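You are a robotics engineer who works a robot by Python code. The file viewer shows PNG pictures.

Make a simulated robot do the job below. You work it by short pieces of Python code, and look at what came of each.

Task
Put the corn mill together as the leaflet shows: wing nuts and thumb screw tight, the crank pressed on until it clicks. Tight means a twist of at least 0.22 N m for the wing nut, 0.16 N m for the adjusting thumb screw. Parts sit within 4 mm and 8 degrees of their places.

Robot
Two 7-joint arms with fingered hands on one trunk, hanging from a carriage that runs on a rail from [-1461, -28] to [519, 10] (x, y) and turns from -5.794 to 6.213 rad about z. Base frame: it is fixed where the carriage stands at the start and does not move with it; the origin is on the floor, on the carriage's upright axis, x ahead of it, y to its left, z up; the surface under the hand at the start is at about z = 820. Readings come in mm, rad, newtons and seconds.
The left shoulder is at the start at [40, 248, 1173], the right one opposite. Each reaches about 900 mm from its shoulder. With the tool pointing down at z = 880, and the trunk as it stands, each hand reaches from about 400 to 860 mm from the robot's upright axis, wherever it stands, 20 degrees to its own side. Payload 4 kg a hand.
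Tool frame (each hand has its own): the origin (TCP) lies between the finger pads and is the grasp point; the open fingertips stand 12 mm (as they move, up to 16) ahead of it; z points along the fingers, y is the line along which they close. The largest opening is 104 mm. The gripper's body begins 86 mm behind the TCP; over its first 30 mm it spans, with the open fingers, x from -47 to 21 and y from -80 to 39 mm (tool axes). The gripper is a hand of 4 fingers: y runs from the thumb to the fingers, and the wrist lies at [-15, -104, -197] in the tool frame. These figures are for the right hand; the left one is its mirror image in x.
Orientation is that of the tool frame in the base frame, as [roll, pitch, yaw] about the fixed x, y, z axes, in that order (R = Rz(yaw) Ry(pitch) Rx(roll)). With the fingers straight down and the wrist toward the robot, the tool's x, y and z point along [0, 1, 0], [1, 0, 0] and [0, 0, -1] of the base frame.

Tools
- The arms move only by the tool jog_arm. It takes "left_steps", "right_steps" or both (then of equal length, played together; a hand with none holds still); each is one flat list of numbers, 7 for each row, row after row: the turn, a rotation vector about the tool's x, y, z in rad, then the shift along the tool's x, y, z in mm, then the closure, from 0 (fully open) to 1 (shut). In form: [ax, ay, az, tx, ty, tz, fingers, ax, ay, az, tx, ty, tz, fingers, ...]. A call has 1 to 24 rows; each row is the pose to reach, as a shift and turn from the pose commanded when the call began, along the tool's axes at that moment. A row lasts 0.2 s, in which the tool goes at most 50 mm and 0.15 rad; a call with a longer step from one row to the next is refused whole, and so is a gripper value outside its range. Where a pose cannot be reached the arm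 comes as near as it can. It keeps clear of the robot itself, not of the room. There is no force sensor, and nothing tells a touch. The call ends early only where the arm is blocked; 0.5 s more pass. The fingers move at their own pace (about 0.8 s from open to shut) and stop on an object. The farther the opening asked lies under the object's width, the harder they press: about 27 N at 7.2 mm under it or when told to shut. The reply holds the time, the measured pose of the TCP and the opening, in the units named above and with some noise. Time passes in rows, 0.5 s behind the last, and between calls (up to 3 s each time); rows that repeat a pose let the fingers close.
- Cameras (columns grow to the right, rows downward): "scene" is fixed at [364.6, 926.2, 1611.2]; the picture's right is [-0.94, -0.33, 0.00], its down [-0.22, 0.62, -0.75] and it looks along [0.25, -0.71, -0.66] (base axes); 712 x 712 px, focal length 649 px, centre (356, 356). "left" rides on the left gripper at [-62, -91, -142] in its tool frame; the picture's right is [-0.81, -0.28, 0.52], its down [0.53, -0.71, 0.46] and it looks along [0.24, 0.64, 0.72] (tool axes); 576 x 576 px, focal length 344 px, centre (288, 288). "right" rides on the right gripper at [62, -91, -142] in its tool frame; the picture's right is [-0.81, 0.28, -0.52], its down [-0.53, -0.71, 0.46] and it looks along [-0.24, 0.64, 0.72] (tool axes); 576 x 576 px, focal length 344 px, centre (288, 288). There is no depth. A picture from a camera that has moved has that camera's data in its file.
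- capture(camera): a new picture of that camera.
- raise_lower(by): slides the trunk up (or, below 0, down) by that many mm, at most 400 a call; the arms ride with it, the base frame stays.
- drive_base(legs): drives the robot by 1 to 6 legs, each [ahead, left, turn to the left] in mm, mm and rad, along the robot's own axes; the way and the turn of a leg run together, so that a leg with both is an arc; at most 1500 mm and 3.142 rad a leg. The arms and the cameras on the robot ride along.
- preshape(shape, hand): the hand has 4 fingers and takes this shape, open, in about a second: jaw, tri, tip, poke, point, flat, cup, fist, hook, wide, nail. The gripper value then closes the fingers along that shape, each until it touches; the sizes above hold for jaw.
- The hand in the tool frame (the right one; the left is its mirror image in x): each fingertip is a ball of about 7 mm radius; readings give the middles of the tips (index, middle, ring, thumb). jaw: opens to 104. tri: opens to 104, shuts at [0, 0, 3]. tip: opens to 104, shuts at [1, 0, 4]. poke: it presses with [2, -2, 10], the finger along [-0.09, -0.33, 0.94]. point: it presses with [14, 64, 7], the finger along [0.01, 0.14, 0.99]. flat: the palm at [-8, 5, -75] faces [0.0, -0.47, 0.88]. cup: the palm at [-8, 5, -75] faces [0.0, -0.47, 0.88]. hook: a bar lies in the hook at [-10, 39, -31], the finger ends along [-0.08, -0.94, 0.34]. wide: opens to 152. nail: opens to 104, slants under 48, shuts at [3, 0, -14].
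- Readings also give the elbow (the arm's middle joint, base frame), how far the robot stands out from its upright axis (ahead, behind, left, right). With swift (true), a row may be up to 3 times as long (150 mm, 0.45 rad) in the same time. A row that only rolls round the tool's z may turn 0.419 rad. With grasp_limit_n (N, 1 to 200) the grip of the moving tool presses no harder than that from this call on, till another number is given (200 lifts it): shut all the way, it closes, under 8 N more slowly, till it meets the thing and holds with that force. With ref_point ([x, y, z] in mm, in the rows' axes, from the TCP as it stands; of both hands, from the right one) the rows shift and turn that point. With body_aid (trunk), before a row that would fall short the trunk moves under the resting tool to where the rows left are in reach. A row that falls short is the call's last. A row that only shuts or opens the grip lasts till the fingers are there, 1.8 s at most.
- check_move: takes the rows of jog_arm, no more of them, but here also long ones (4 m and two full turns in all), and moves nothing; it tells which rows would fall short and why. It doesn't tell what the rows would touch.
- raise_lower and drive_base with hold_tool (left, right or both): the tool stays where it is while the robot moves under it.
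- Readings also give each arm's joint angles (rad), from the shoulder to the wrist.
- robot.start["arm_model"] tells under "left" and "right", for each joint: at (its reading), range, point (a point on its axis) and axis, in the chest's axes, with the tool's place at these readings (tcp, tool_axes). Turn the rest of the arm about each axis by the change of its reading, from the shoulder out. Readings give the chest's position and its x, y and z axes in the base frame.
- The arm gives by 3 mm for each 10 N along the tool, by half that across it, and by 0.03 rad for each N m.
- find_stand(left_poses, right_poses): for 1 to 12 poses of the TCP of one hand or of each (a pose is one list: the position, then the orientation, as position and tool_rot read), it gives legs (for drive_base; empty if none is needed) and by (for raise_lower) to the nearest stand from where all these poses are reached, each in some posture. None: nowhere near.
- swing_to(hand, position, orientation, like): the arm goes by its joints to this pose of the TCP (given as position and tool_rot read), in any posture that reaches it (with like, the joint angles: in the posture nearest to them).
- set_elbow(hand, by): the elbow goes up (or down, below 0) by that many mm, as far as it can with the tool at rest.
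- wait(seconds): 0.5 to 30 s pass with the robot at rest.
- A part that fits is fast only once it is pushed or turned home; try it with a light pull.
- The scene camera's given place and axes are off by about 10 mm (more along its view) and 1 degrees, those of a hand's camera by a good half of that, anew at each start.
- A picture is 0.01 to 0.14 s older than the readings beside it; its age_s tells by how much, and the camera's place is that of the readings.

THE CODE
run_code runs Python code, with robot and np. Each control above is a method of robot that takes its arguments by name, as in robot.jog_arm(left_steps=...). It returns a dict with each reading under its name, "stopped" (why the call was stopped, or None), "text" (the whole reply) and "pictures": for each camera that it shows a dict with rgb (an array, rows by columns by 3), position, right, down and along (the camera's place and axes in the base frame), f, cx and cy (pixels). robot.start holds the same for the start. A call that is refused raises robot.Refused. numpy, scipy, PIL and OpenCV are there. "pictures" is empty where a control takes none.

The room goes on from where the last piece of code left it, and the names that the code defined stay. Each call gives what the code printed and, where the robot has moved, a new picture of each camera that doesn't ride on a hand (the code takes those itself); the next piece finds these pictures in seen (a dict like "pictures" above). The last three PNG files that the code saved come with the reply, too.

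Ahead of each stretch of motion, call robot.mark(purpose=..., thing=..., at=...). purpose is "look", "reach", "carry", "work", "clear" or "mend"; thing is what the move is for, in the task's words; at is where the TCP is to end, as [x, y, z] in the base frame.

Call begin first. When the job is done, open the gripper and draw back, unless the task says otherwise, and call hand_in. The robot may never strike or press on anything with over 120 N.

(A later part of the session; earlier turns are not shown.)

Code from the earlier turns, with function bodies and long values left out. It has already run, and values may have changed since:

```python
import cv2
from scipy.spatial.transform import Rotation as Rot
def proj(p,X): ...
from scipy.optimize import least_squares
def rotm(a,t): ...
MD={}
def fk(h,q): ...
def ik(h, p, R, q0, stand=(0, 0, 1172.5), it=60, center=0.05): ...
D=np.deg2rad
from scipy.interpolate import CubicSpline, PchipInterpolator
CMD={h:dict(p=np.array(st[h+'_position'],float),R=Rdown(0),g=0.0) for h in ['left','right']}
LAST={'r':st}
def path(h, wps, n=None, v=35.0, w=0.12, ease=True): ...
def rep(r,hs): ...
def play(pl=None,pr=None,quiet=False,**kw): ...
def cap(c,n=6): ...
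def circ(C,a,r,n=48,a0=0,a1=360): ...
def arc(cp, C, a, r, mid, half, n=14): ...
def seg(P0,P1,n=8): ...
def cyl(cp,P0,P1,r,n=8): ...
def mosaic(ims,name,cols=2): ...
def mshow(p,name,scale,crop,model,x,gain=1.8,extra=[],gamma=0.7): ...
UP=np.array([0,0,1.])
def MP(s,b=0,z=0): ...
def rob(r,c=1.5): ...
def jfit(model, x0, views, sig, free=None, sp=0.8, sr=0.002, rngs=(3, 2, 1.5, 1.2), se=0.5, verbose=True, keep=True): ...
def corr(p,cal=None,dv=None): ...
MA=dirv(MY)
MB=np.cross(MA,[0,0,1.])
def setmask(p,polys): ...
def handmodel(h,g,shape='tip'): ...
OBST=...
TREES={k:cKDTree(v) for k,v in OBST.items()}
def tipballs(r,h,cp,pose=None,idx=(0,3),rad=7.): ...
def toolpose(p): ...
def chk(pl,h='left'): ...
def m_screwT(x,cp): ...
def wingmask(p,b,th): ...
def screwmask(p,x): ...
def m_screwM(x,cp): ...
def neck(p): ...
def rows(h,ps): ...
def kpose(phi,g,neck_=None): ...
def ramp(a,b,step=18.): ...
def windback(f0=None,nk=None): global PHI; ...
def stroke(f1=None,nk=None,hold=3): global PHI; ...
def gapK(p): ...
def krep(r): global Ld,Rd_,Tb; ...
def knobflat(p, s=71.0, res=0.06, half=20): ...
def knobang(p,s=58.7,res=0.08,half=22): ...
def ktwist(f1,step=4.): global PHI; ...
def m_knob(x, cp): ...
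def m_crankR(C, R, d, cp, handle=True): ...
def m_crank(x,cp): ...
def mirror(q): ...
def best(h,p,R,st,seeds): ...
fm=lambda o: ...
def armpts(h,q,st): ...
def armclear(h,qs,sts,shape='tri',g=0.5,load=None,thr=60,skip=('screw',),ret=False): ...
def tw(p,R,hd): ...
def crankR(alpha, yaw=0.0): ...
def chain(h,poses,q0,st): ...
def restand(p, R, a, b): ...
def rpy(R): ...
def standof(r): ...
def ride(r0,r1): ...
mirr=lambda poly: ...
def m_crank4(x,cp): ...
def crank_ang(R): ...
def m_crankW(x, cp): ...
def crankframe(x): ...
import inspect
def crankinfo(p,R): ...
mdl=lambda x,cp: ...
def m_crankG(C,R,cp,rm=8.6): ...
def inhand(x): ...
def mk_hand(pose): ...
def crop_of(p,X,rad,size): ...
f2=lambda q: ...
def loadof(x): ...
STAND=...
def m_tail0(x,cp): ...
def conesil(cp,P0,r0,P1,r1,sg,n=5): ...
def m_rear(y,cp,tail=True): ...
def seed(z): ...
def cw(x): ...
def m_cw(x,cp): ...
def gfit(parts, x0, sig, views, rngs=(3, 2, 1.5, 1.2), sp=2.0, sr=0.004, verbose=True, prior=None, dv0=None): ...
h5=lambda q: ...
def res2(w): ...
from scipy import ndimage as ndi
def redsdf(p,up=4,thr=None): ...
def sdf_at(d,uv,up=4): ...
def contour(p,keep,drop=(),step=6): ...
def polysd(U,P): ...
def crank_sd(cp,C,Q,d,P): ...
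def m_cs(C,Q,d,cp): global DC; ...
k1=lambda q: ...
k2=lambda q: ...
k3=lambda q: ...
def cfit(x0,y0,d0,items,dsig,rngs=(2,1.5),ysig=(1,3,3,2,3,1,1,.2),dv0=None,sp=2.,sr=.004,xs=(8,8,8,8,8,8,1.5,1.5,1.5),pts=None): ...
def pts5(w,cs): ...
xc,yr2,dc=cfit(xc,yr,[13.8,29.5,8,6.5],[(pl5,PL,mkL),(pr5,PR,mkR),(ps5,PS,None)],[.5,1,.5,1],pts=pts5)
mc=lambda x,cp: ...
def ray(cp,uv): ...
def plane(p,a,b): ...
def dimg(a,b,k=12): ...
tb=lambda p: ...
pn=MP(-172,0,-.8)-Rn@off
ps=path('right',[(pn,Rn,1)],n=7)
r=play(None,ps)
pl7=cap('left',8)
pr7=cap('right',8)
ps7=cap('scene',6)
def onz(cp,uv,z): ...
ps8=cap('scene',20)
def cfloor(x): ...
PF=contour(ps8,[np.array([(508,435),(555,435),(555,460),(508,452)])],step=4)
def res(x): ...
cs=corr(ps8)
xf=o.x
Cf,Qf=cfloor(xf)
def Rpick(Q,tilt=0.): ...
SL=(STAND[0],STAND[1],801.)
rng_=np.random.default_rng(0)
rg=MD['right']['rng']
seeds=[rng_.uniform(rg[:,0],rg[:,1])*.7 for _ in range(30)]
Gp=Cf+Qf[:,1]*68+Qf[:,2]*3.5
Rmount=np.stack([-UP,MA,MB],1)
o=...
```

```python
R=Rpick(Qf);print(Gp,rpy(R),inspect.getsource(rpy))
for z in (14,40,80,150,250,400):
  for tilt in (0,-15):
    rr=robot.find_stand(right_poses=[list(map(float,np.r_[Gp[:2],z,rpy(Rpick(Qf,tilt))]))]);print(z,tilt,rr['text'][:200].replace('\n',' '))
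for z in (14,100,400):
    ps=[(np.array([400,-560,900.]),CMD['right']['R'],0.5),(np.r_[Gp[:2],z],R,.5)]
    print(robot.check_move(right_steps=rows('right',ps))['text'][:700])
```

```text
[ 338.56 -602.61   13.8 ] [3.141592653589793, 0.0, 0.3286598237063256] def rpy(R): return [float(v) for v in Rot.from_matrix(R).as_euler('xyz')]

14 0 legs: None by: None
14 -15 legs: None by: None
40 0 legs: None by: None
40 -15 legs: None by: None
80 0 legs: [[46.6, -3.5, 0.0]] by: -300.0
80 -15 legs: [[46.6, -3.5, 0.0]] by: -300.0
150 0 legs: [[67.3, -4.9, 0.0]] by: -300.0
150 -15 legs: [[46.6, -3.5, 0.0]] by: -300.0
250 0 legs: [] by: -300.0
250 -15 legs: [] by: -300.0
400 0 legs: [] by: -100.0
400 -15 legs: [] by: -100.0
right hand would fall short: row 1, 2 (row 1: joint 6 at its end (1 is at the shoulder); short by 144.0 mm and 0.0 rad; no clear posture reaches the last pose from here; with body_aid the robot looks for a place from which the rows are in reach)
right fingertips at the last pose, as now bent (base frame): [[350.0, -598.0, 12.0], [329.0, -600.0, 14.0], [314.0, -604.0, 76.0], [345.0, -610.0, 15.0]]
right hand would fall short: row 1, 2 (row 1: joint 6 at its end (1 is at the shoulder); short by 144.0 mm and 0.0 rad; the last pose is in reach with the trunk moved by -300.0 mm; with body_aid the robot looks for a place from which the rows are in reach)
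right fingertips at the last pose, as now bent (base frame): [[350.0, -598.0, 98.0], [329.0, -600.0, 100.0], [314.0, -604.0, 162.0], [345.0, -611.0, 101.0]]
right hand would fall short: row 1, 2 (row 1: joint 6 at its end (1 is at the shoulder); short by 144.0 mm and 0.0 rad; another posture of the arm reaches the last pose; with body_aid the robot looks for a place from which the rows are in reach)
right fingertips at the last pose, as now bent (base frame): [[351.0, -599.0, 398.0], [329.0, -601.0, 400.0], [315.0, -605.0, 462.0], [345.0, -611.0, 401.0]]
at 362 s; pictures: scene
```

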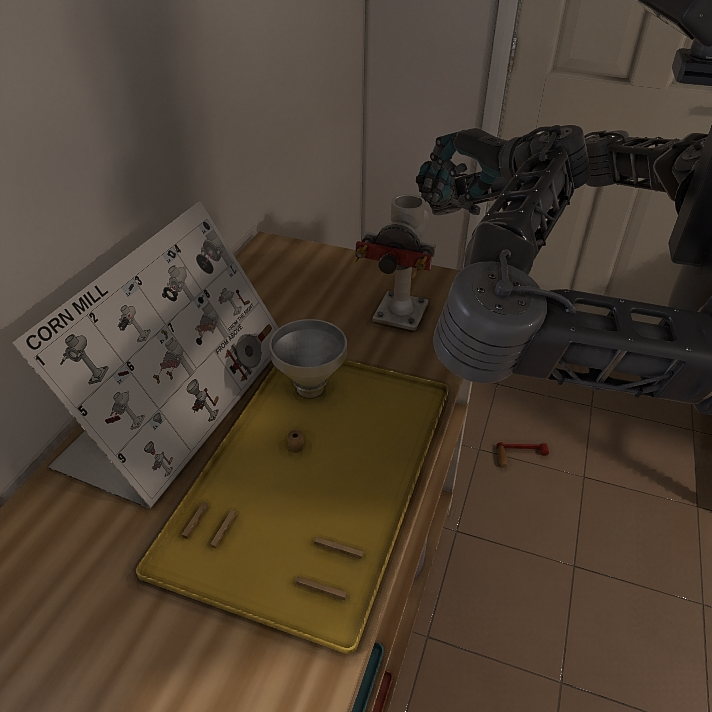

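```python
ql=np.array(LAST['r']['left_joint angles']);qr=np.array(LAST['r']['right_joint angles'])
for cen in (0.,0.02):
    q=ql.copy();qs=[];sts=[]
    for z in np.linspace(STAND[2],799,15):
        st=(STAND[0],STAND[1],z);q,e,mg,el=ik('left',CMD['left']['p'],CMD['left']['R'],q,st,it=14,center=cen);qs.append(q);sts.append(st)
        if len(qs)%2: print(round(z),q,round(e,1),round(mg,2),el.round())
    armclear('left',qs,sts,'tri',.45,thr=150,skip=('screw','crank'))
print(OBST.keys(),[ (k,np.array(v).min(0).round(),np.array(v).max(0).round()) for k,v in OBST.items()])
print(robot.start['text'][:3000])
```

```text
1146 [ 1.71  0.35 -1.42  2.13  0.6  -1.29  1.28] 0.0 0.38 [ 419.  363. 1193.]
1096 [ 1.78  0.34 -1.34  2.08  0.73 -1.3   1.22] 0.0 0.43 [ 416.  359. 1168.]
1046 [ 1.85  0.32 -1.27  2.01  0.85 -1.31  1.15] 0.0 0.51 [ 411.  354. 1143.]
997 [ 1.92  0.29 -1.2   1.91  0.95 -1.33  1.07] 0.0 0.6 [ 405.  345. 1116.]
948 [ 1.99  0.26 -1.15  1.8   1.03 -1.35  0.99] 0.0 0.66 [ 398.  335. 1089.]
898 [ 2.06  0.22 -1.1   1.67  1.11 -1.36  0.9 ] 0.0 0.62 [ 389.  321. 1062.]
848 [ 2.14  0.17 -1.06  1.51  1.17 -1.38  0.81] 0.0 0.57 [ 379.  304. 1035.]
799 [ 2.22  0.1  -1.02  1.32  1.22 -1.4   0.71] 0.0 0.5 [ 364.  282. 1008.]
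   {('mill', 'fingers'): (71, 11), ('mill', 'thumb'): (79, 8), ('nut2', 'thumb'): (102, 13), ('nut2', 'fingers'): (125, 11), ('knob', 'thumb'): (135, 13), ('knob', 'fingers'): (145, 13), ('mill', 'palm'): (145, 8)} of 15
1146 [ 1.71  0.35 -1.42  2.13  0.6  -1.29  1.28] 0.0 0.38 [ 419.  363. 1193.]
1096 [ 1.78  0.34 -1.34  2.08  0.73 -1.3   1.22] 0.0 0.43 [ 415.  360. 1170.]
1046 [ 1.86  0.32 -1.28  2.01  0.85 -1.3   1.16] 0.0 0.51 [ 409.  354. 1146.]
997 [ 1.94  0.3  -1.22  1.91  0.96 -1.31  1.08] 0.0 0.6 [ 402.  347. 1122.]
948 [ 2.02  0.27 -1.18  1.8   1.05 -1.32  1.01] 0.0 0.67 [ 393.  338. 1096.]
898 [ 2.09  0.23 -1.14  1.67  1.14 -1.33  0.92] 0.0 0.64 [ 383.  325. 1070.]
848 [ 2.17  0.19 -1.11  1.51  1.21 -1.35  0.83] 0.0 0.59 [ 371.  308. 1043.]
799 [ 2.26  0.12 -1.08  1.32  1.27 -1.36  0.72] 0.0 0.52 [ 357.  287. 1016.]
   {('mill', 'fingers'): (71, 8), ('mill', 'thumb'): (79, 8), ('nut2', 'thumb'): (102, 12), ('nut2', 'fingers'): (125, 8), ('knob', 'thumb'): (135, 12), ('knob', 'fingers'): (145, 8), ('mill', 'palm'): (145, 8)} of 15
dict_keys(['mill', 'hopper', 'screw', 'crank', 'holder', 'leaflet', 'nut1', 'nut2', 'knob']) [('mill', array([ 573., -208.,  826.]), array([ 712.,    1., 1068.])), ('hopper', array([660., 106., 825.]), array([788., 233., 930.])), ('screw', array([723., 261., 825.]), array([753., 292., 867.])), ('crank', array([645., 383., 826.]), array([674., 549., 913.])), ('holder', array([680., 288., 825.]), array([704., 312., 850.])), ('leaflet', array([822.,  64., 821.]), array([ 979.,  484., 1085.])), ('nut1', array([684., -15., 987.]), array([ 708.,    7., 1024.])), ('nut2', array([579., -17., 986.]), array([ 598.,    5., 1025.])), ('knob', array([626.,  -7., 990.]), array([ 658.,   16., 1022.]))]
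time: 0.0
left_position: [467.6, 386.8, 1194.8]
left_tool_rot: [-3.14, 0.001, 1.571]
left_finger_gap: 103.8
left_shape: jaw
left_fingertips: [[-6.2, 57.4, 3.2], [10.5, 58.9, 4.1], [27.5, 60.0, 0.5], [-0.1, -59.0, 2.3]]
left_joint angles: [1.044, 1.154, -0.255, 1.995, 1.279, -1.876, 0.513]
left_elbow: [176.4, 543.9, 1130.1]
right_position: [650.8, -3.9, 1296.1]
right_tool_rot: [3.14, 0.0, 1.569]
right_finger_gap: 103.7
right_shape: jaw
right_fingertips: [[5.8, 57.5, 3.1], [-11.1, 59.4, 4.0], [-28.2, 59.2, -0.1], [0.1, -59.0, 1.9]]
right_joint angles: [2.051, 0.07, -1.389, 0.853, -1.806, 1.588, -2.375]
right_elbow: [325.5, -240.8, 1327.2]
trunk travel left (down, up): [-375.0, 388.0]
robot x, y, heading: [2.3, 1.1, 0.004]
stands out: [726.0, 94.0, 622.0, 318.0]
chest position: [-0.8, -0.0, 1172.5]
chest axes: [[1.0, 0.0, 0.0], [0.0, 1.0, 0.0], [0.0, 0.0, 1.0]]
at 362 s; pictures: none, as the robot has not moved
```

```python
def tabledist(S):
    d=np.stack([np.maximum(472-S[:,0],0),np.maximum(-303-S[:,1],0),np.maximum(S[:,2]-823,0)],1);return (np.linalg.norm(d,axis=1)-S[:,3]).min()
def armclear(h,qs,sts,shape='tri',g=0.5,load=None,thr=60,skip=('screw','crank'),ret=False):
    bestd={}
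    for i,(q,st) in enumerate(zip(qs,sts)):
        p,R,S=armpts(h,q,st);parts={'arm':S}
        for k_,v in handmodel(h,g,shape).items(): parts[k_]=np.c_[p+v[:,:3]@R.T,v[:,3]]
        if load is not None: parts['load']=np.c_[p+load[:,:3]@R.T,load[:,3]]
        for part,S in parts.items():
            ds={k_:(T.query(S[:,:3])[0]-S[:,3]).min() for k_,T in TREES.items() if k_ not in skip}
            ds['table']=tabledist(S);ds['floor']=(S[:,2]-S[:,3]).min();ds['door']=(S[:,1]-S[:,3]).min()+1100
            for k_,d in ds.items():
                if d<bestd.get((k_,part),(1e9,))[0]: bestd[(k_,part)]=(d,i)
    if ret: return min(v[0] for v in bestd.values())
    print('  ',{k_:(round(float(v[0])),v[1]) for k_,v in sorted(bestd.items(),key=lambda kv:kv[1][0]) if v[0]<thr},'of',len(qs))
def jpath(h,qws,st,end,g0,g1,v=42.,w=0.13,gspan=(0,1)):
    # rows along a smooth joint-space curve through qws, ending exactly at the pose end
    qws=np.array(qws);s=np.r_[0,np.cumsum(np.linalg.norm(np.diff(qws,axis=0),axis=1))];f=PchipInterpolator(s/s[-1],qws)
    T=np.linspace(0,1,201);PP=[armpts(h,f(t),st)[:2] for t in T]
    d=np.r_[0,np.cumsum([max(np.linalg.norm(b[0]-a[0])/v,Rot.from_matrix(b[1]@a[1].T).magnitude()/w) for a,b in zip(PP,PP[1:])])]
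    n=int(np.ceil(d[-1]+2));sp=np.minimum(1,np.minimum(np.arange(n)+1,n-np.arange(n))/3.);u=np.cumsum(sp)/sp.sum();tt=np.interp(u*d[-1],d,T)
    c=CMD[h];out=[];qs=[]
    for t,uu in zip(tt,u):
        p,R,_=armpts(h,f(t),st);qs.append(f(t))
        p=p+(1-uu)*(c['p']-PP[0][0])+uu*(end[0]-PP[-1][0])
        R=Rot.from_rotvec((1-uu)*Rot.from_matrix(c['R']@PP[0][1].T).as_rotvec()+uu*Rot.from_matrix(end[1]@PP[-1][1].T).as_rotvec()).as_matrix()@R
        out.append((p,R,g0+(g1-g0)*np.clip((uu-gspan[0])/(gspan[1]-gspan[0]),0,1)))
    return out,qs
pH=Gp+[0,0,346+115.];RH_=Rpick(Qf)
oH=ik('right',pH,RH_,[-0.15,0.6,-0.3,1.0,-0.35,-0.45,2.0],STAND);print(oH)
for qm in ([0.3,1.2,-0.85,1.3,0.1,0.9,1.45],[0.35,1.3,-0.9,1.25,0.15,1.0,1.4]):
    ps,qs=jpath('right',[qr,qm,oH[0]],STAND,(pH,RH_),1,0.62,gspan=(.2,.6))
    print(len(ps),[tuple(p[0].round().astype(int).tolist()) for p in ps[::2]])
    armclear('right',qs,[STAND]*len(qs),'tri',.6,thr=110)
    q2=chain('right',ps,qr,STAND);armclear('right',q2,[STAND]*len(qs),'tri',.6,thr=110);chk(ps,'right')
```

```text
(array([-0.65,  0.77, -0.06,  1.39, -0.1 , -0.76,  1.93]), np.float64(6.232091710544846e-13), np.float64(0.5056632545449636), array([  64.24, -476.7 ,  940.67]))
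26 [(644, -251, 996), (646, -266, 945), (646, -287, 884), (644, -311, 823), (641, -339, 766), (636, -370, 712), (623, -405, 660), (602, -441, 613), (570, -479, 571), (528, -516, 536), (475, -550, 509), (411, -580, 488), (351, -599, 476)]
   {('table', 'fingers'): (-1, 7), ('table', 'thumb'): (-1, 5), ('mill', 'fingers'): (33, 0), ('mill', 'thumb'): (47, 0), ('table', 'palm'): (72, 7), ('table', 'wrist'): (105, 4)} of 26
   err 0.0 margin 0.49 q [-0.44  0.14  0.63  1.39 -0.18 -0.66  0.99] elbow [  52. -316.  847.] min|q6| 0.05
   {('table', 'fingers'): (-2, 7), ('table', 'thumb'): (-1, 5), ('mill', 'fingers'): (32, 0), ('mill', 'thumb'): (46, 0), ('table', 'palm'): (72, 7), ('table', 'wrist'): (105, 4)} of 26
    every row is in reach
26 [(644, -254, 996), (647, -285, 951), (646, -325, 897), (643, -366, 844), (641, -400, 789), (635, -434, 733), (622, -469, 680), (600, -504, 631), (568, -536, 587), (526, -563, 550), (473, -585, 519), (410, -598, 494), (351, -603, 478)]
   {('mill', 'fingers'): (36, 0), ('table', 'thumb'): (48, 5), ('mill', 'thumb'): (49, 0), ('table', 'fingers'): (56, 6)} of 26
   err 0.0 margin 0.48 q [-0.43  0.13  0.65  1.39 -0.18 -0.66  0.97] elbow [  54. -313.  846.] min|q6| 0.11
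   {('mill', 'fingers'): (35, 0), ('table', 'thumb'): (48, 5), ('mill', 'thumb'): (49, 0), ('table', 'fingers'): (57, 6)} of 26
    every row is in reach
at 362 s; pictures: scene
```

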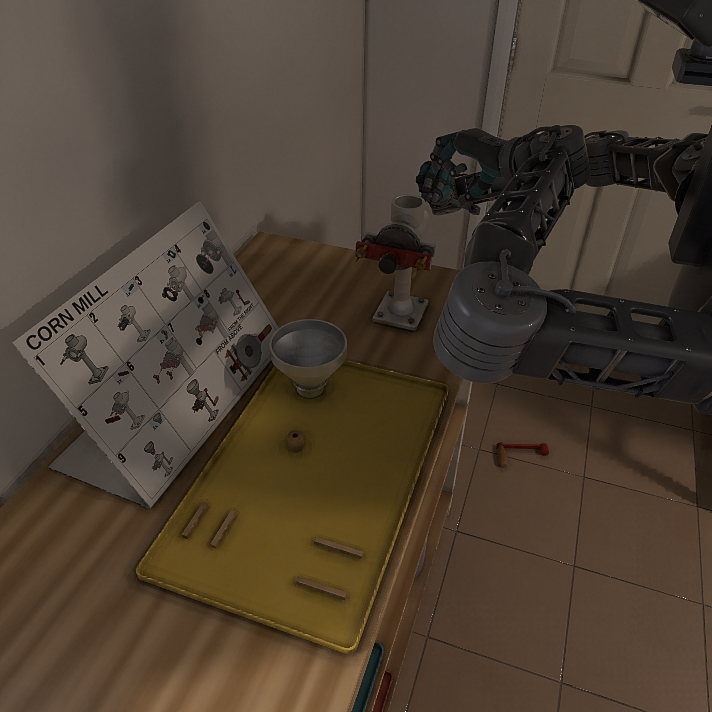

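```python
for qm in ([0.0,1.4,-0.6,1.45,0.1,0.8,1.4],[-0.1,1.45,-0.55,1.4,0.1,0.8,1.4]):
    ps,qs=jpath('right',[qr,qm,oH[0]],STAND,(pH,RH_),1,0.62,gspan=(.2,.6),v=45)
    print(len(ps),[tuple(p[0].round().astype(int).tolist()) for p in ps[::2]])
    armclear('right',qs,[STAND]*len(qs),'tri',.6,thr=130)
    q2=chain('right',ps,qr,STAND);armclear('right',q2,[STAND]*len(qs),'tri',.6,thr=130);chk(ps,'right')
    print(max(np.linalg.norm(b[0]-a[0]) for a,b in zip(ps,ps[1:])),max(Rot.from_matrix(b[1]@a[1].T).magnitude() for a,b in zip(ps,ps[1:])))
```

```text
26 [(641, -256, 996), (631, -289, 951), (619, -321, 899), (612, -350, 849), (611, -382, 800), (615, -419, 752), (610, -456, 704), (594, -493, 657), (566, -528, 613), (525, -559, 573), (472, -584, 537), (410, -600, 504), (351, -603, 479)]
   {('mill', 'fingers'): (37, 0), ('table', 'fingers'): (41, 7), ('table', 'thumb'): (42, 5), ('mill', 'thumb'): (51, 0), ('mill', 'palm'): (116, 0), ('table', 'palm'): (117, 8), ('table', 'cam'): (119, 0), ('table', 'wrist'): (128, 0)} of 26
   err 116.9 margin 0.02 q [-0.58  0.98 -0.34  1.4   2.84  0.78 -0.93] elbow [ 103. -511.  971.] min|q6| 0.18
   {('mill', 'fingers'): (37, 0), ('table', 'fingers'): (41, 7), ('table', 'thumb'): (42, 5), ('mill', 'thumb'): (50, 0), ('mill', 'palm'): (115, 0), ('table', 'palm'): (117, 8), ('table', 'cam'): (119, 0), ('table', 'wrist'): (129, 0)} of 26
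    every row is in reach
37.903974448784986 0.12861124892073442
27 [(641, -258, 996), (631, -299, 950), (617, -340, 900), (605, -375, 852), (598, -409, 806), (600, -446, 763), (600, -483, 718), (588, -518, 672), (565, -549, 629), (530, -577, 589), (484, -598, 553), (430, -609, 519), (370, -609, 489), (339, -603, 475)]
   {('mill', 'fingers'): (39, 0), ('mill', 'thumb'): (52, 0), ('table', 'thumb'): (60, 4), ('table', 'fingers'): (68, 7), ('mill', 'palm'): (117, 0), ('table', 'cam'): (119, 0), ('table', 'wrist'): (129, 0)} of 27
   err 117.1 margin 0.02 q [-0.58  0.98 -0.34  1.4   2.84  0.78 -0.93] elbow [ 103. -512.  971.] min|q6| 0.18
   {('mill', 'fingers'): (39, 0), ('mill', 'thumb'): (52, 0), ('table', 'thumb'): (60, 4), ('table', 'fingers'): (68, 7), ('mill', 'palm'): (117, 0), ('table', 'cam'): (119, 0), ('table', 'wrist'): (129, 0)} of 27
    every row is in reach
36.47935957343592 0.12490069264797596
at 362 s; pictures: scene
```

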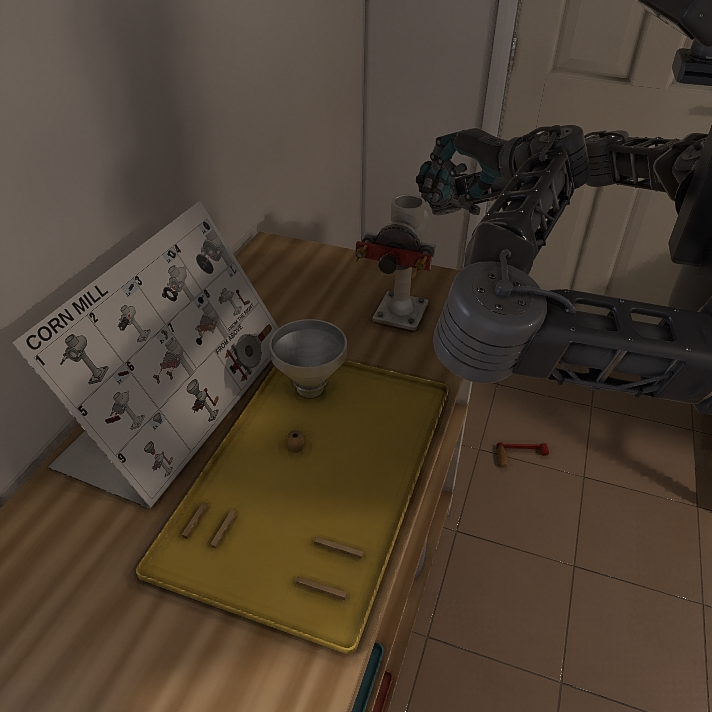

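```python
ok=False
for qm in ([0.35,1.46,-0.95,1.3,0.15,1.0,1.4],[0.4,1.44,-0.95,1.25,0.1,1.0,1.4],[0.45,1.44,-1.0,1.25,0.05,1.0,1.45]):
    ps,qs=jpath('right',[qr,qm,oH[0]],STAND,(pH,RH_),1,0.62,gspan=(.2,.6),v=47,w=.14)
    print(len(ps),[tuple(p[0].round().astype(int).tolist()) for p in ps[::3]])
    q2=chain('right',ps,qr,STAND);armclear('right',q2,[STAND]*len(qs),'tri',.6,thr=110)
    ok=q2[-1][5]<0 and abs(q2[-1][4])<1.2 and chk(ps,'right') and armclear('right',q2[3:],[STAND]*(len(qs)-3),'tri',.6,ret=True)>65
    if ok: break
print(ok)
if ok:
    robot.mark(purpose='mend',thing='crank',at=[float(v) for v in Gp])
    r=play(None,ps);print(r['right_elbow'],r['trunk travel left (down, up)'],r['chest position'])
    cap('right',2);pr9=cap('right',6);ps9=cap('scene',4)
    mshow(pr9,'m.png',1.7,(0,0,576,576),lambda x,cp:m_cs(Cf,Qf,dc,cp),None,1.4)
```

```text
25 [(643, -257, 997), (637, -328, 930), (622, -408, 862), (614, -462, 780), (601, -512, 694), (570, -557, 618), (509, -589, 555), (416, -605, 503), (339, -603, 475)]
   err 0.0 margin 0.48 q [-0.44  0.15  0.63  1.39 -0.18 -0.66  0.99] elbow [  52. -317.  847.] min|q6| 0.1
   {('mill', 'fingers'): (38, 0), ('mill', 'thumb'): (51, 0), ('table', 'thumb'): (76, 4), ('table', 'fingers'): (98, 5)} of 25
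    every row is in reach
True
right t 369.4 pos [ 340.4 -603.   474.8] d [ 1.84 -0.39  0.  ] drot(deg) [-0.04  0.05 -0.15] gap 37.4 q [-0.55  0.32  0.43  1.39 -0.17 -0.7   1.29]
[38.2, -369.4, 873.5] [-346.0, 417.0] [101.2, 2.2, 1143.1]
at 369 s; pictures: scene, m.png
```

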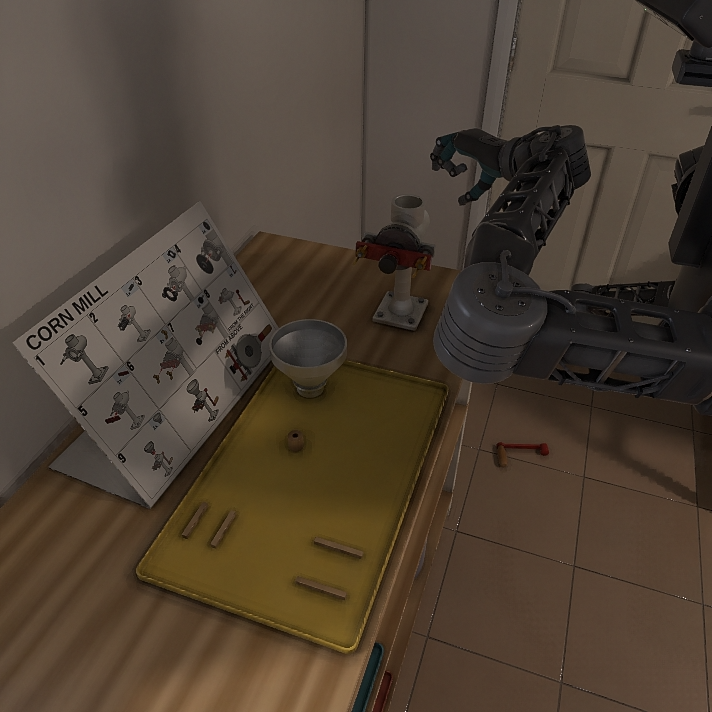

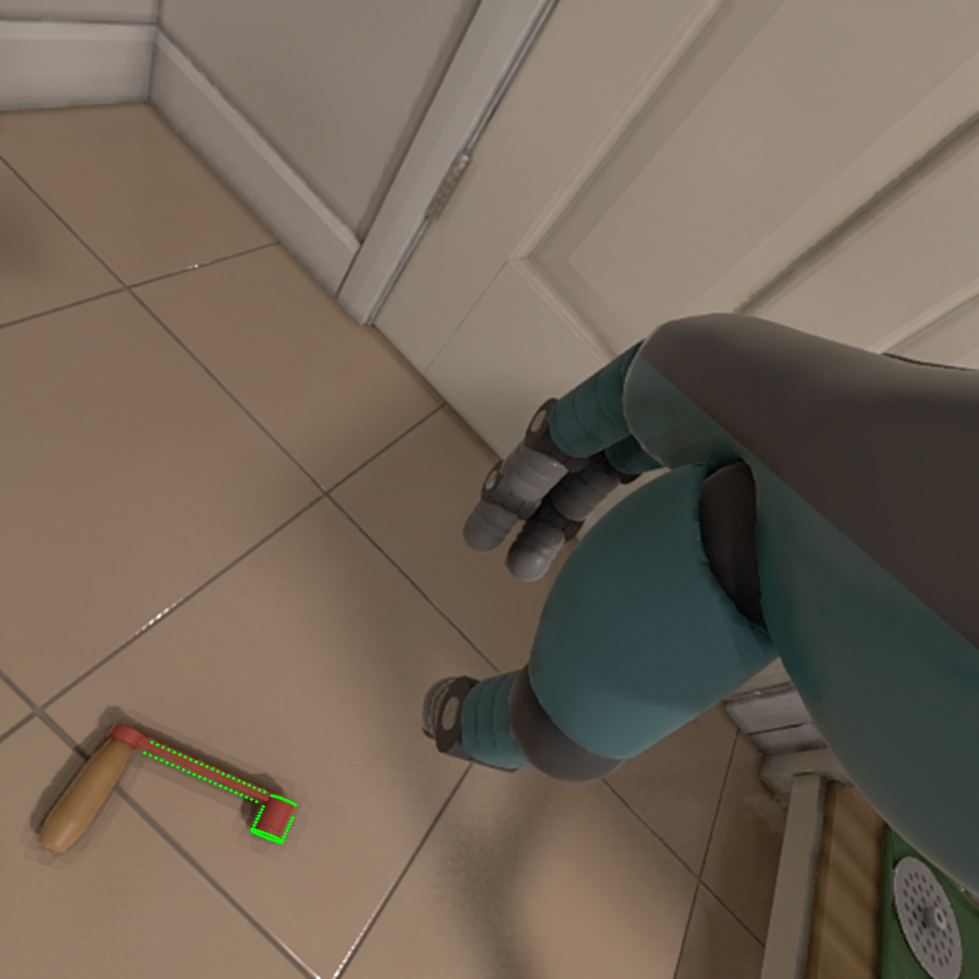

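```python
z0=LAST['r']['chest position'][2]
r=robot.raise_lower(by=-346,hold_tool='left');LAST['r']=r
print(r['text'][:1300])
STAND=standof(r)
CMD['right']['p']=CMD['right']['p']+[0,0,-346]
rep(r,['left','right'])
cap('right',2);pr10=cap('right',10);ps10=cap('scene',6)
mshow(pr10,'m.png',1.7,(0,0,576,576),lambda x,cp:m_cs(Cf,Qf,dc,cp),None,1.4)
chk(path('right',[(Gp-[0,0,6],RH_,.62)],n=6),'right')
```

```text
time: 375.2
left_position: [568.1, -90.0, 1126.1]
left_tool_rot: [2.555, -0.071, 1.066]
left_finger_gap: 55.2
left_shape: tri
left_fingertips: [[-8.8, 35.1, 4.4], [9.1, 34.8, 4.4], [25.6, -7.7, -55.3], [0.0, -36.0, 3.2]]
left_joint angles: [2.222, 0.096, -1.019, 1.319, 1.204, -1.401, 0.712]
left_elbow: [368.7, 280.0, 1009.4]
right_position: [339.9, -602.8, 128.1]
right_tool_rot: [-3.142, 0.0, 0.328]
right_finger_gap: 37.4
right_shape: tri
right_fingertips: [[8.1, 27.5, 4.9], [-8.7, 26.2, 3.4], [-24.7, -6.8, -55.5], [-0.3, -27.8, 2.7]]
right_joint angles: [-0.559, 0.337, 0.41, 1.393, -0.164, -0.702, 1.306]
right_elbow: [35.4, -372.3, 529.8]
trunk travel left (down, up): [0.0, 763.0]
robot x, y, heading: [98.2, 2.6, 0.091]
stands out: [503.0, 173.0, 332.0, 689.0]
chest position: [99.6, 1.0, 797.8]
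chest axes: [[0.9961, 0.0881, -0.0001], [-0.0881, 0.9961, 0.0], [0.0001, 0.0, 1.0]]
left t 375.2 pos [ 568.1  -90.  1126.1] d [ 1.92 -0.74  0.05] drot(deg) [-0.07 -0.22  0.3 ] gap 55.2 q [ 2.22  0.1  -1.02  1.32  1.2  -1.4   0.71]
right t 375.2 pos [ 339.9 -602.8  128.1] d [ 1.34 -0.19 -0.7 ] drot(deg) [-0.02 -0.01 -0.04] gap 37.4 q [-0.56  0.34  0.41  1.39 -0.16 -0.7   1.31]
    every row is in reach
at 375 s; pictures: scene, m.png
```

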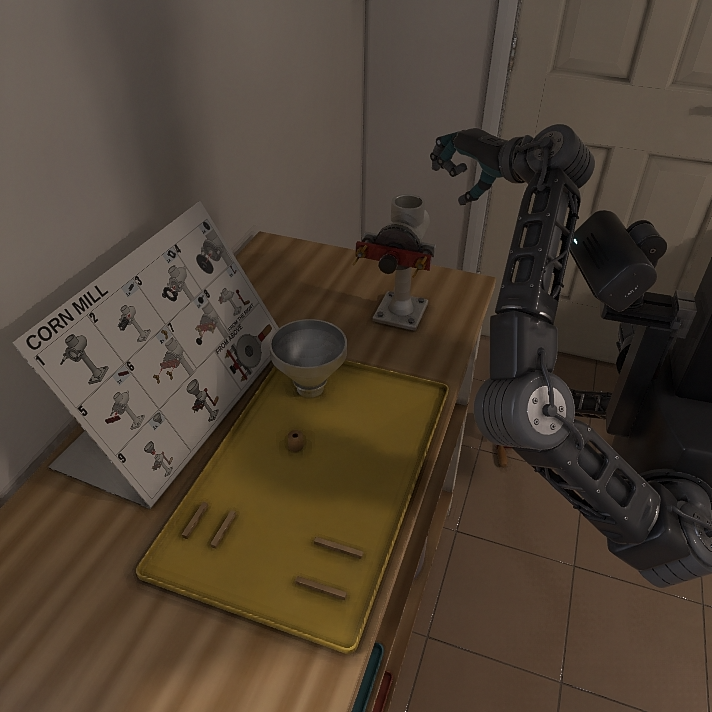

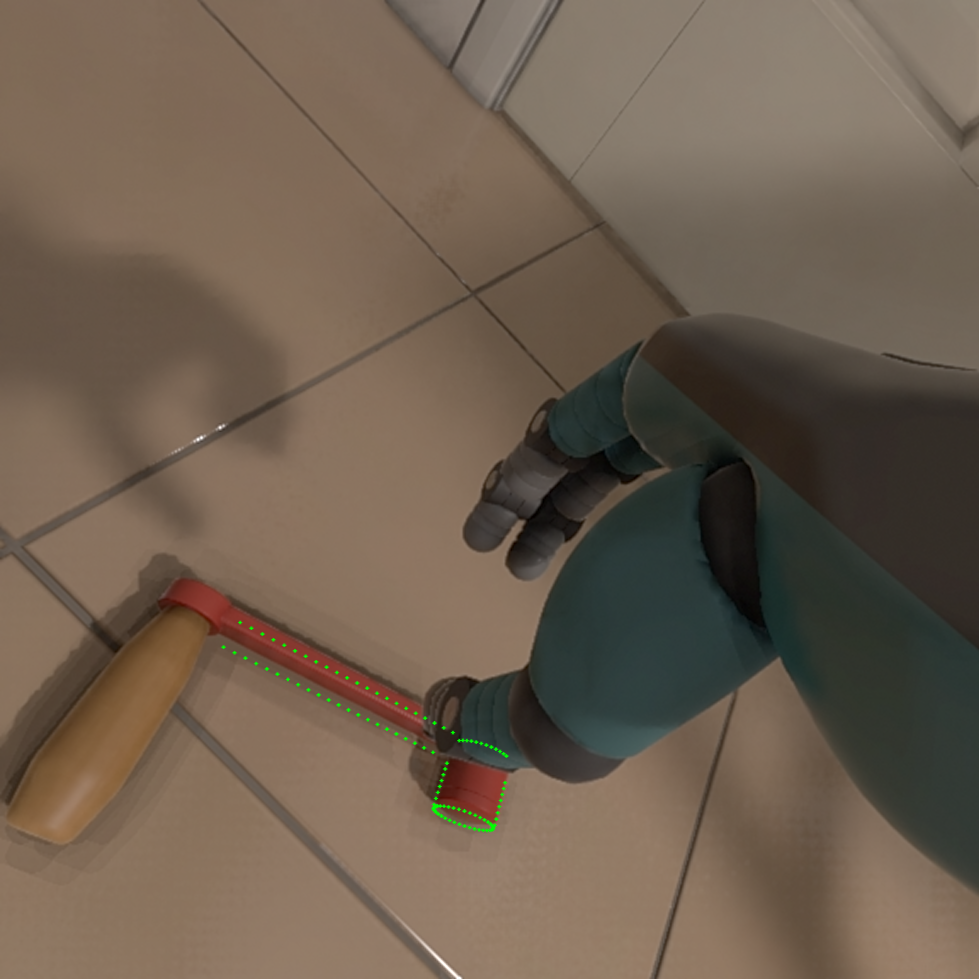

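```python
def contour(p,keep,drop=(),step=6,thr=None):
    a=p['rgbf'];s=(a[...,0]-a[...,1]*1.45)/(a[...,0]+12) if thr is not None else (a[...,0]-np.maximum(a[...,1],a[...,2]))/(a[...,0]+12)
    m=cv2.resize(s,None,fx=4,fy=4,interpolation=cv2.INTER_CUBIC)>(0.33 if thr is None else thr)
    if p['cam']!='scene': m=ndi.binary_fill_holes(m)
    cs,_=cv2.findContours(m.astype(np.uint8),cv2.RETR_LIST,cv2.CHAIN_APPROX_NONE)
    P=np.concatenate([c[::step,0] for c in cs if len(c)>60]).astype(float);P=(P+.5)/4;H=p['rgb'].shape[0]
    ins=lambda poly,q:cv2.pointPolygonTest(np.float32(poly),(float(q[0]),float(q[1])),False)>=0
    return np.array([q for q in P if q.min()>2 and q.max()<H-2 and any(ins(k,q) for k in keep) and not any(ins(k,q) for k in drop)])
def m_fl(x,cp):
    C,Q=cfloor(x[:4]);Q=rotm(Q[:,1],D(x[4]))@Q;u,v,n=Q.T;rh,hh,w,t,tb,L=x[5:11];E=C+v*L
    out=cyl(cp,C+n*(t+3),C+n*(hh-2),rh,8)+[arc(cp,C+n*hh,n,rh-.4,0,60,10),arc(cp,C,n,rh-.3,0,60,10)]
    cs=[(a*w,b) for a in(-1,1) for b in(0,t)];m=C+v*70;d=m-cp['position'];s=np.cross(d,v);k=[(u*a+n*b)@s for a,b in cs]
    for i in (np.argmin(k),np.argmax(k)):
        o=u*cs[i][0]+n*cs[i][1];out+=[seg(C+v*20+o,C+v*(L-18)+o,22)]
    out+=[arc(cp,E,n,13.6,0,70,12),arc(cp,E+n*tb,n,13.6,0,70,12)]+cyl(cp,E+n*2,E+n*(tb-2),13.8,3)+cyl(cp,E+n*52,E+n*64,x[11],5)
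    return out
setmask(pr10,[np.array([(420,670),(600,670),(600,790),(510,772),(440,758),(420,720)])/1.7]);setmask(pr9,[])
x0=np.r_[xf[0]+1,xf[1]-1,xf[2]-1.5,0,0,13.8,29,7.5,7,10,141,14.5]
xg=jfit(m_fl,x0,[pr9,pr10],[5,5,3,3,1.5,.3,1,.7,1.5,1.5,.7,1],sp=1.,sr=.002,rngs=(4,3,2,1.2))
mosaic([mshow(pr10,None,900/320,(0,256,320,576),m_fl,xg,1.8),mshow(pr9,None,900/180,(10,380,190,560),m_fl,xg,1.8)],'m.png')
```

```text
dv right [ 0.85  1.99 -0.91] [ 1.   -0.47  0.15]
  dv right [ 0.01 -1.07  1.05] [-0.88  0.42 -0.37]
fit [ 277.42 -630.45   18.48   -2.24    2.18   14.44   29.46    8.18    6.54
   10.18  140.26   13.93] 
 sd [0.96 1.   0.11 1.36 0.77 0.1  0.24 0.31 0.32 0.15 0.45 0.1 ]
at 375 s; pictures: m.png
```

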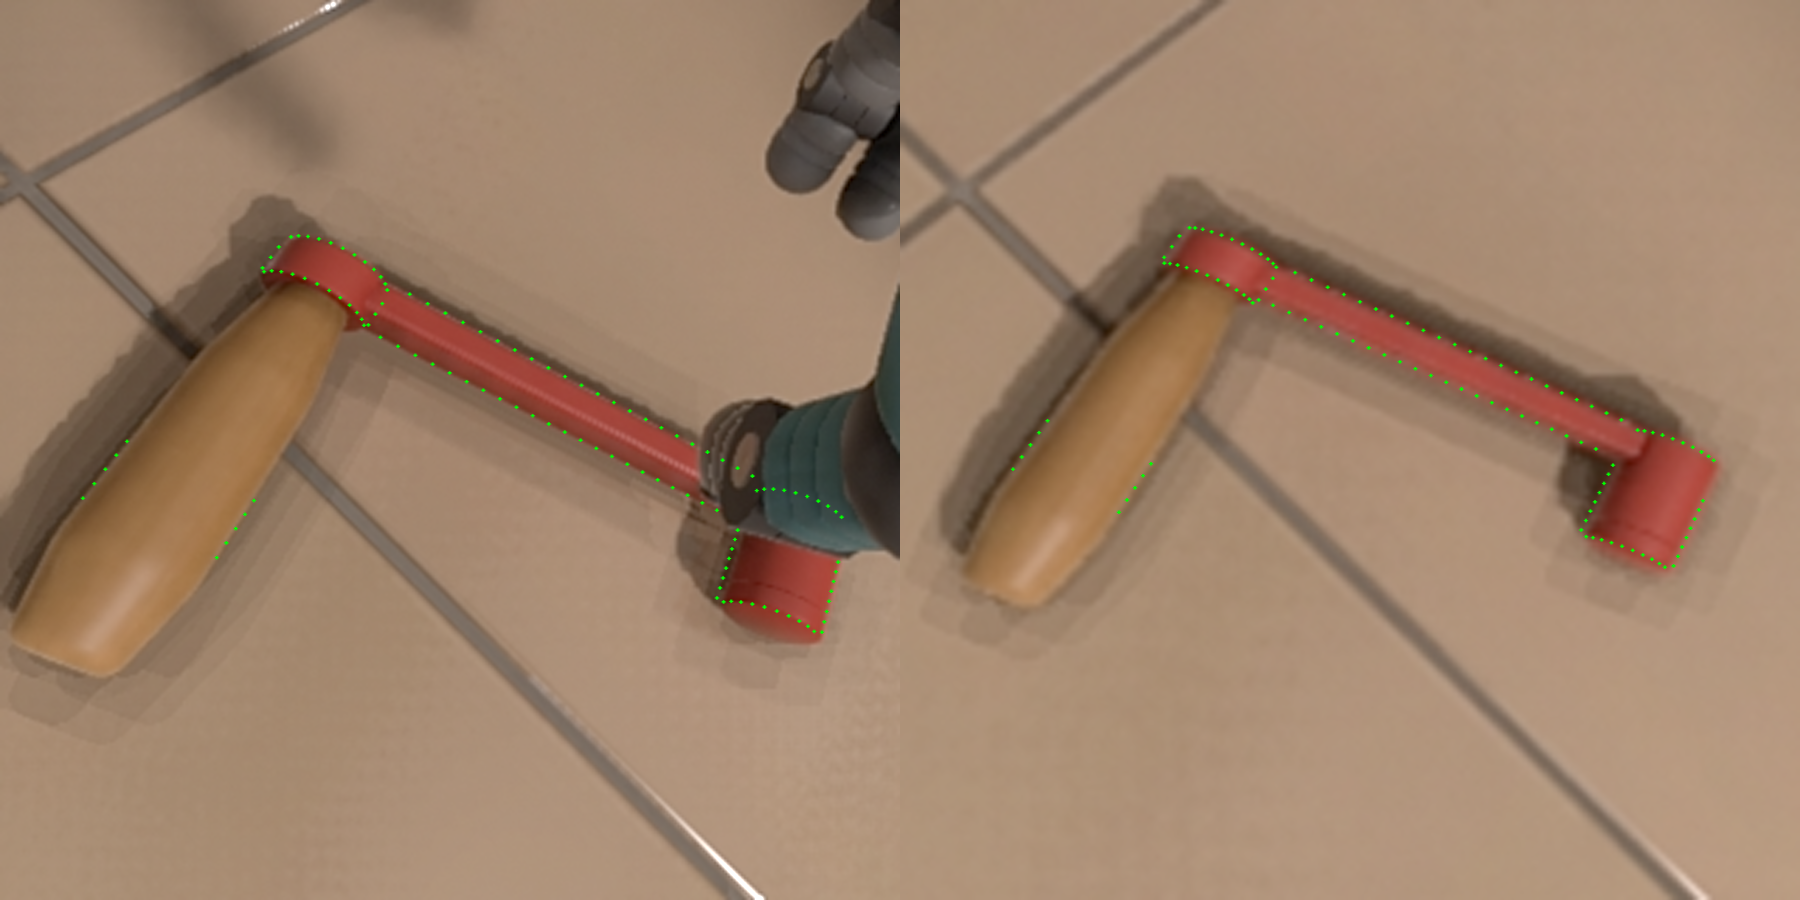

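```python
Cf,Qf=cfloor(xg[:4]);Gp=Cf+Qf[:,1]*68+Qf[:,2]*3.8;Rp=Rpick(Qf);print(Gp)
robot.mark(purpose='mend',thing='crank',at=[float(v) for v in Gp+[0,0,3]])
ps=path('right',[(Gp+[-1.2,0,26],Rp,.68)],n=5)
r=play(None,ps);print(r['right_fingertips'])
cap('right',2);pr11=cap('right',10)
mshow(pr11,'m.png',1.7,(0,0,576,576),m_fl,xg,1.5)
```

```text
[ 340.71 -605.3    11.56]
right t 376.7 pos [ 342.2 -604.8   35.3] d [ 2.69  0.5  -2.26] drot(deg) [ 0.23 -0.04 -0.08] gap 32.6 q [-0.27  0.3   0.41  0.86 -0.42 -0.42  1.42]
[[7.9, 24.5, 4.0], [-9.1, 23.1, 4.0], [-24.7, -6.8, -55.5], [0.9, -24.7, 3.3]]
at 377 s; pictures: scene, m.png
```

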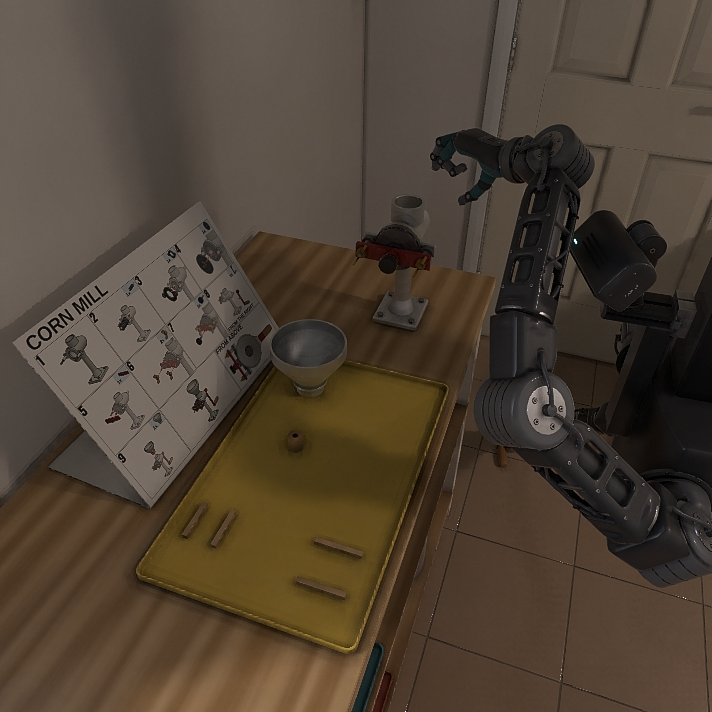

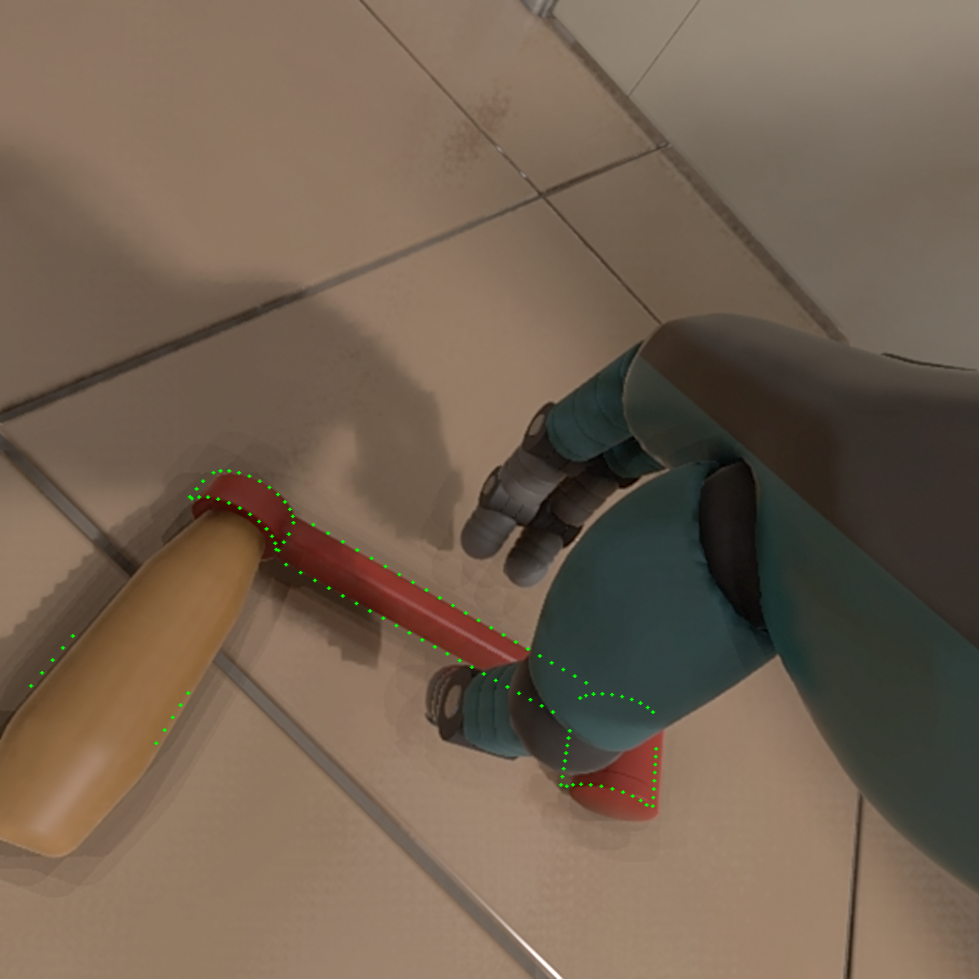

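```python
setmask(pr11,[np.array([(420,668),(480,665),(528,652),(540,600),(979,400),(979,900),(780,660),(660,738),(585,778),(515,762),(435,745)])/1.7])
def m_fl2(x,cp):
    o=m_fl(x,cp);C,Q=cfloor(x[:4]);Q=rotm(Q[:,1],D(x[4]))@Q
    return o+[circ(C+Q[:,2]*x[6],Q[:,2],x[5]-.6,30)]
xg2=jfit(m_fl2,np.r_[xg[:5],14,29.3,8,7,10,141,14],[pr9,pr10,pr11],[5,5,3,3,1.5,.2,1,.5,1,1.,.4,1],sp=1.,sr=.002,rngs=(4,3,2,1.2))
Cf,Qf=cfloor(xg2[:4]);Gp=Cf+Qf[:,1]*68+Qf[:,2]*xg2[8]/2
# relative to the hand, as this camera sees it
cpa=corr(pr11);cp0=corr(pr11,dv=np.zeros(6));Ba=np.stack([cpa['right'],cpa['down'],cpa['along']],1);B0=np.stack([cp0['right'],cp0['down'],cp0['along']],1)
G0=cp0['position']+B0@Ba.T@(Gp-cpa['position']);tp=toolpose(pr11);print('G',Gp,'seen',G0,'in tool',tp[1].T@(G0-tp[0]),tp[0])
mshow(pr11,'m.png',900/420,(0,156,420,576),m_fl2,xg2,1.8,extra=tipballs(LAST['r'],'right',cp0,pose=tp,idx=(0,1,3)))
```

```text
dv right [ 0.65  2.54 -1.17] [ 1.37 -0.65 -0.4 ]
  dv right [ 0.13 -0.68  1.23] [-0.97  0.72  0.06]
  dv right [ 0.7  -3.69  2.14] [-0.43 -0.09  0.31]
fit [ 276.56 -630.86   18.51   -2.44    2.12   14.06   29.15    7.4     6.71
   10.05  141.     13.87] 
 sd [0.73 0.75 0.09 0.87 0.24 0.06 0.16 0.17 0.16 0.1  0.3  0.06]
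G [ 339.98 -606.09   11.36] seen [ 338.98 -606.38   12.1 ] in tool [-3.07  0.67 23.58] [ 341.71 -604.86   35.69]
at 377 s; pictures: m.png
```

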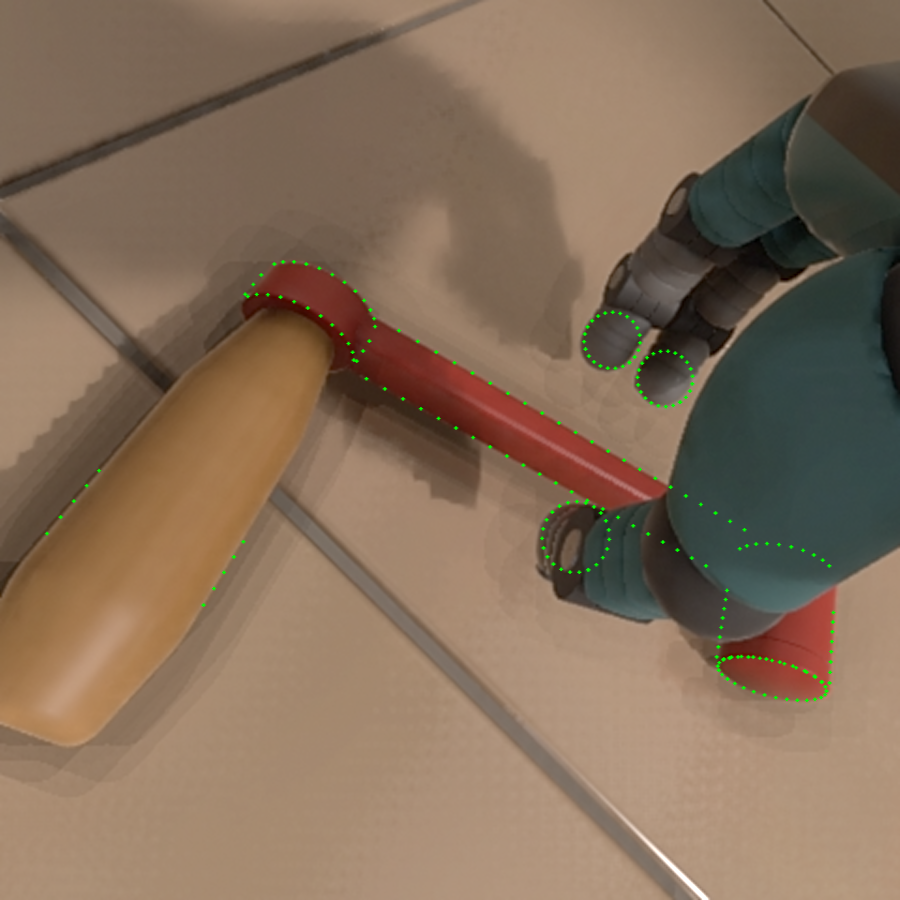

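```python
c=CMD['right'];pg=c['p']+c['R']@np.array([-2.5,.5,21.])
ps=path('right',[(pg,None,.72)],n=4)
r=play(None,ps)
print('z',r['right_position'][2])
if not r['stopped'] and 12.5<r['right_position'][2]<17:
    r=play(None,[(pg,c['R'],1.)]*5,grasp_limit_n=24);print(r['right_fingertips'])
cap('right',2);pr12=cap('right',8)
tp=toolpose(pr12);mshow(pr12,'m.png',900/420,(0,156,420,576),m_fl2,xg2,1.8,extra=tipballs(LAST['r'],'right',corr(pr12),pose=tp,idx=(0,1,3)))
```

```text
right t 377.9 pos [ 340.2 -605.8   14.7] d [ 2.9   0.77 -1.86] drot(deg) [ 0.16 -0.01 -0.08] gap 31.5 q [-0.18  0.3   0.45  0.69 -0.57 -0.33  1.5 ]
z 14.7
right t 380.3 pos [ 338.6 -607.2   15.4] d [ 1.3  -0.63 -1.16] drot(deg) [ 0.12 -0.08 -0.26] gap 0.3 q [-0.18  0.3   0.45  0.69 -0.57 -0.33  1.5 ]
[[9.9, 5.3, 4.7], [-4.9, 8.2, 2.6], [-25.0, -6.1, -64.7], [-1.4, -10.2, 3.0]]
at 380 s; pictures: scene, m.png
```

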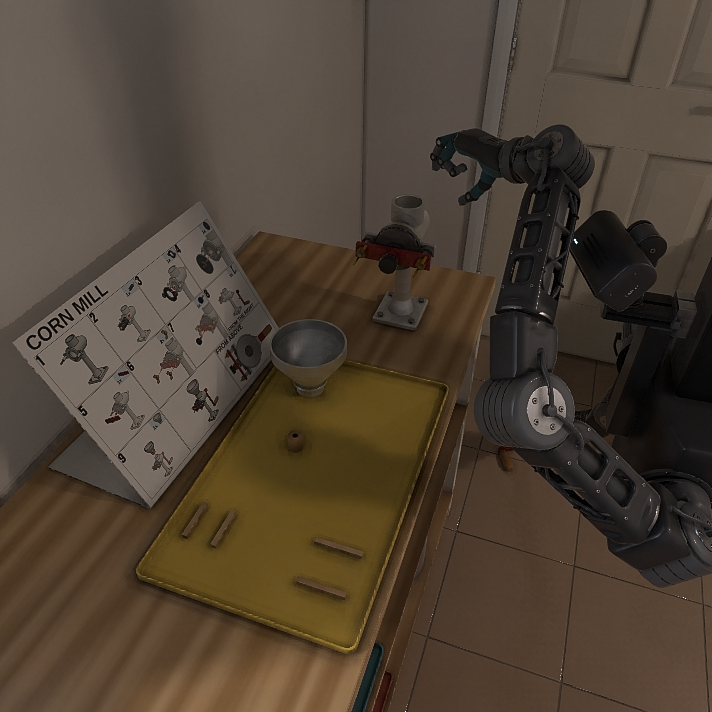

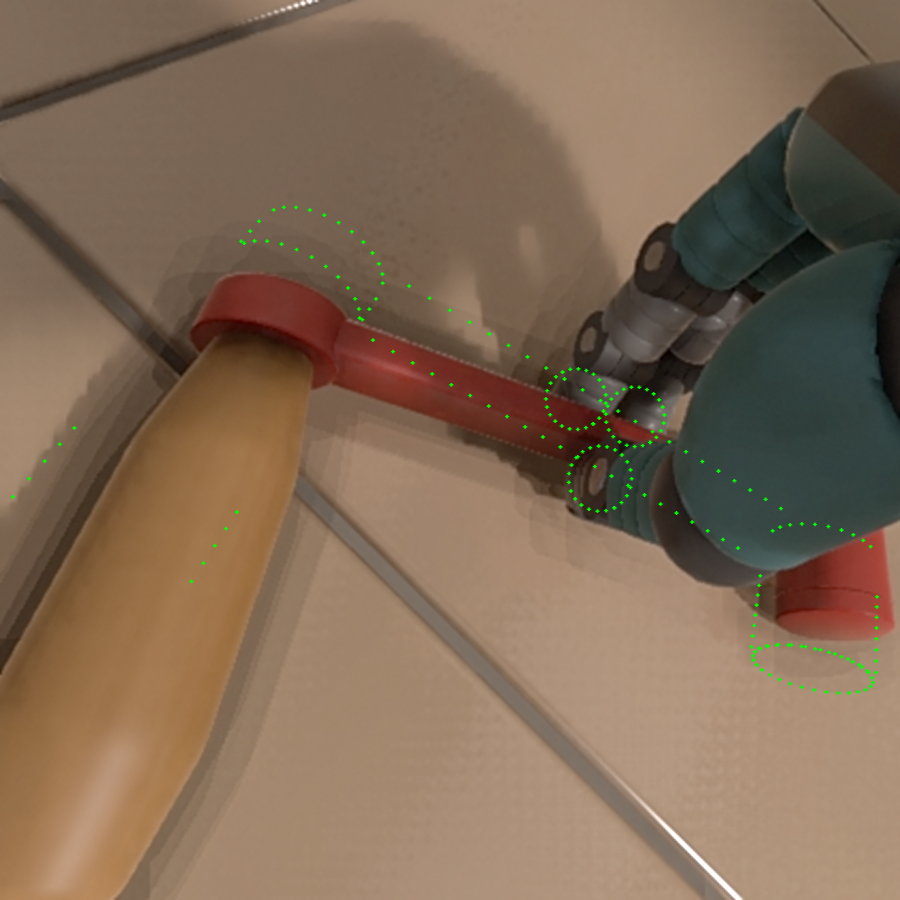

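```python
c=CMD['right']
robot.mark(purpose='carry',thing='crank',at=[float(v) for v in c['p']+[0,0,40]])
r=play(None,path('right',[(c['p']+[0,0,40],None,1.)],n=6));print(r['right_fingertips'])
cap('right',2);pr13=cap('right',8)
tp=toolpose(pr13)
mosaic([mshow(p,None,900/420,(0,156,420,576),None,None,1.8) for p in (pr12,pr13)],'m.png')
```

```text
right t 382.0 pos [ 337.7 -606.7   55. ] d [ 0.4  -0.13 -1.56] drot(deg) [ 0.07  0.08 -0.09] gap 0.2 q [-0.36  0.32  0.39  1.   -0.34 -0.49  1.4 ]
[[13.6, 5.0, 3.8], [-8.4, 6.8, 2.4], [-25.4, -3.9, -66.3], [3.6, -10.7, 2.8]]
at 382 s; pictures: scene, m.png
```

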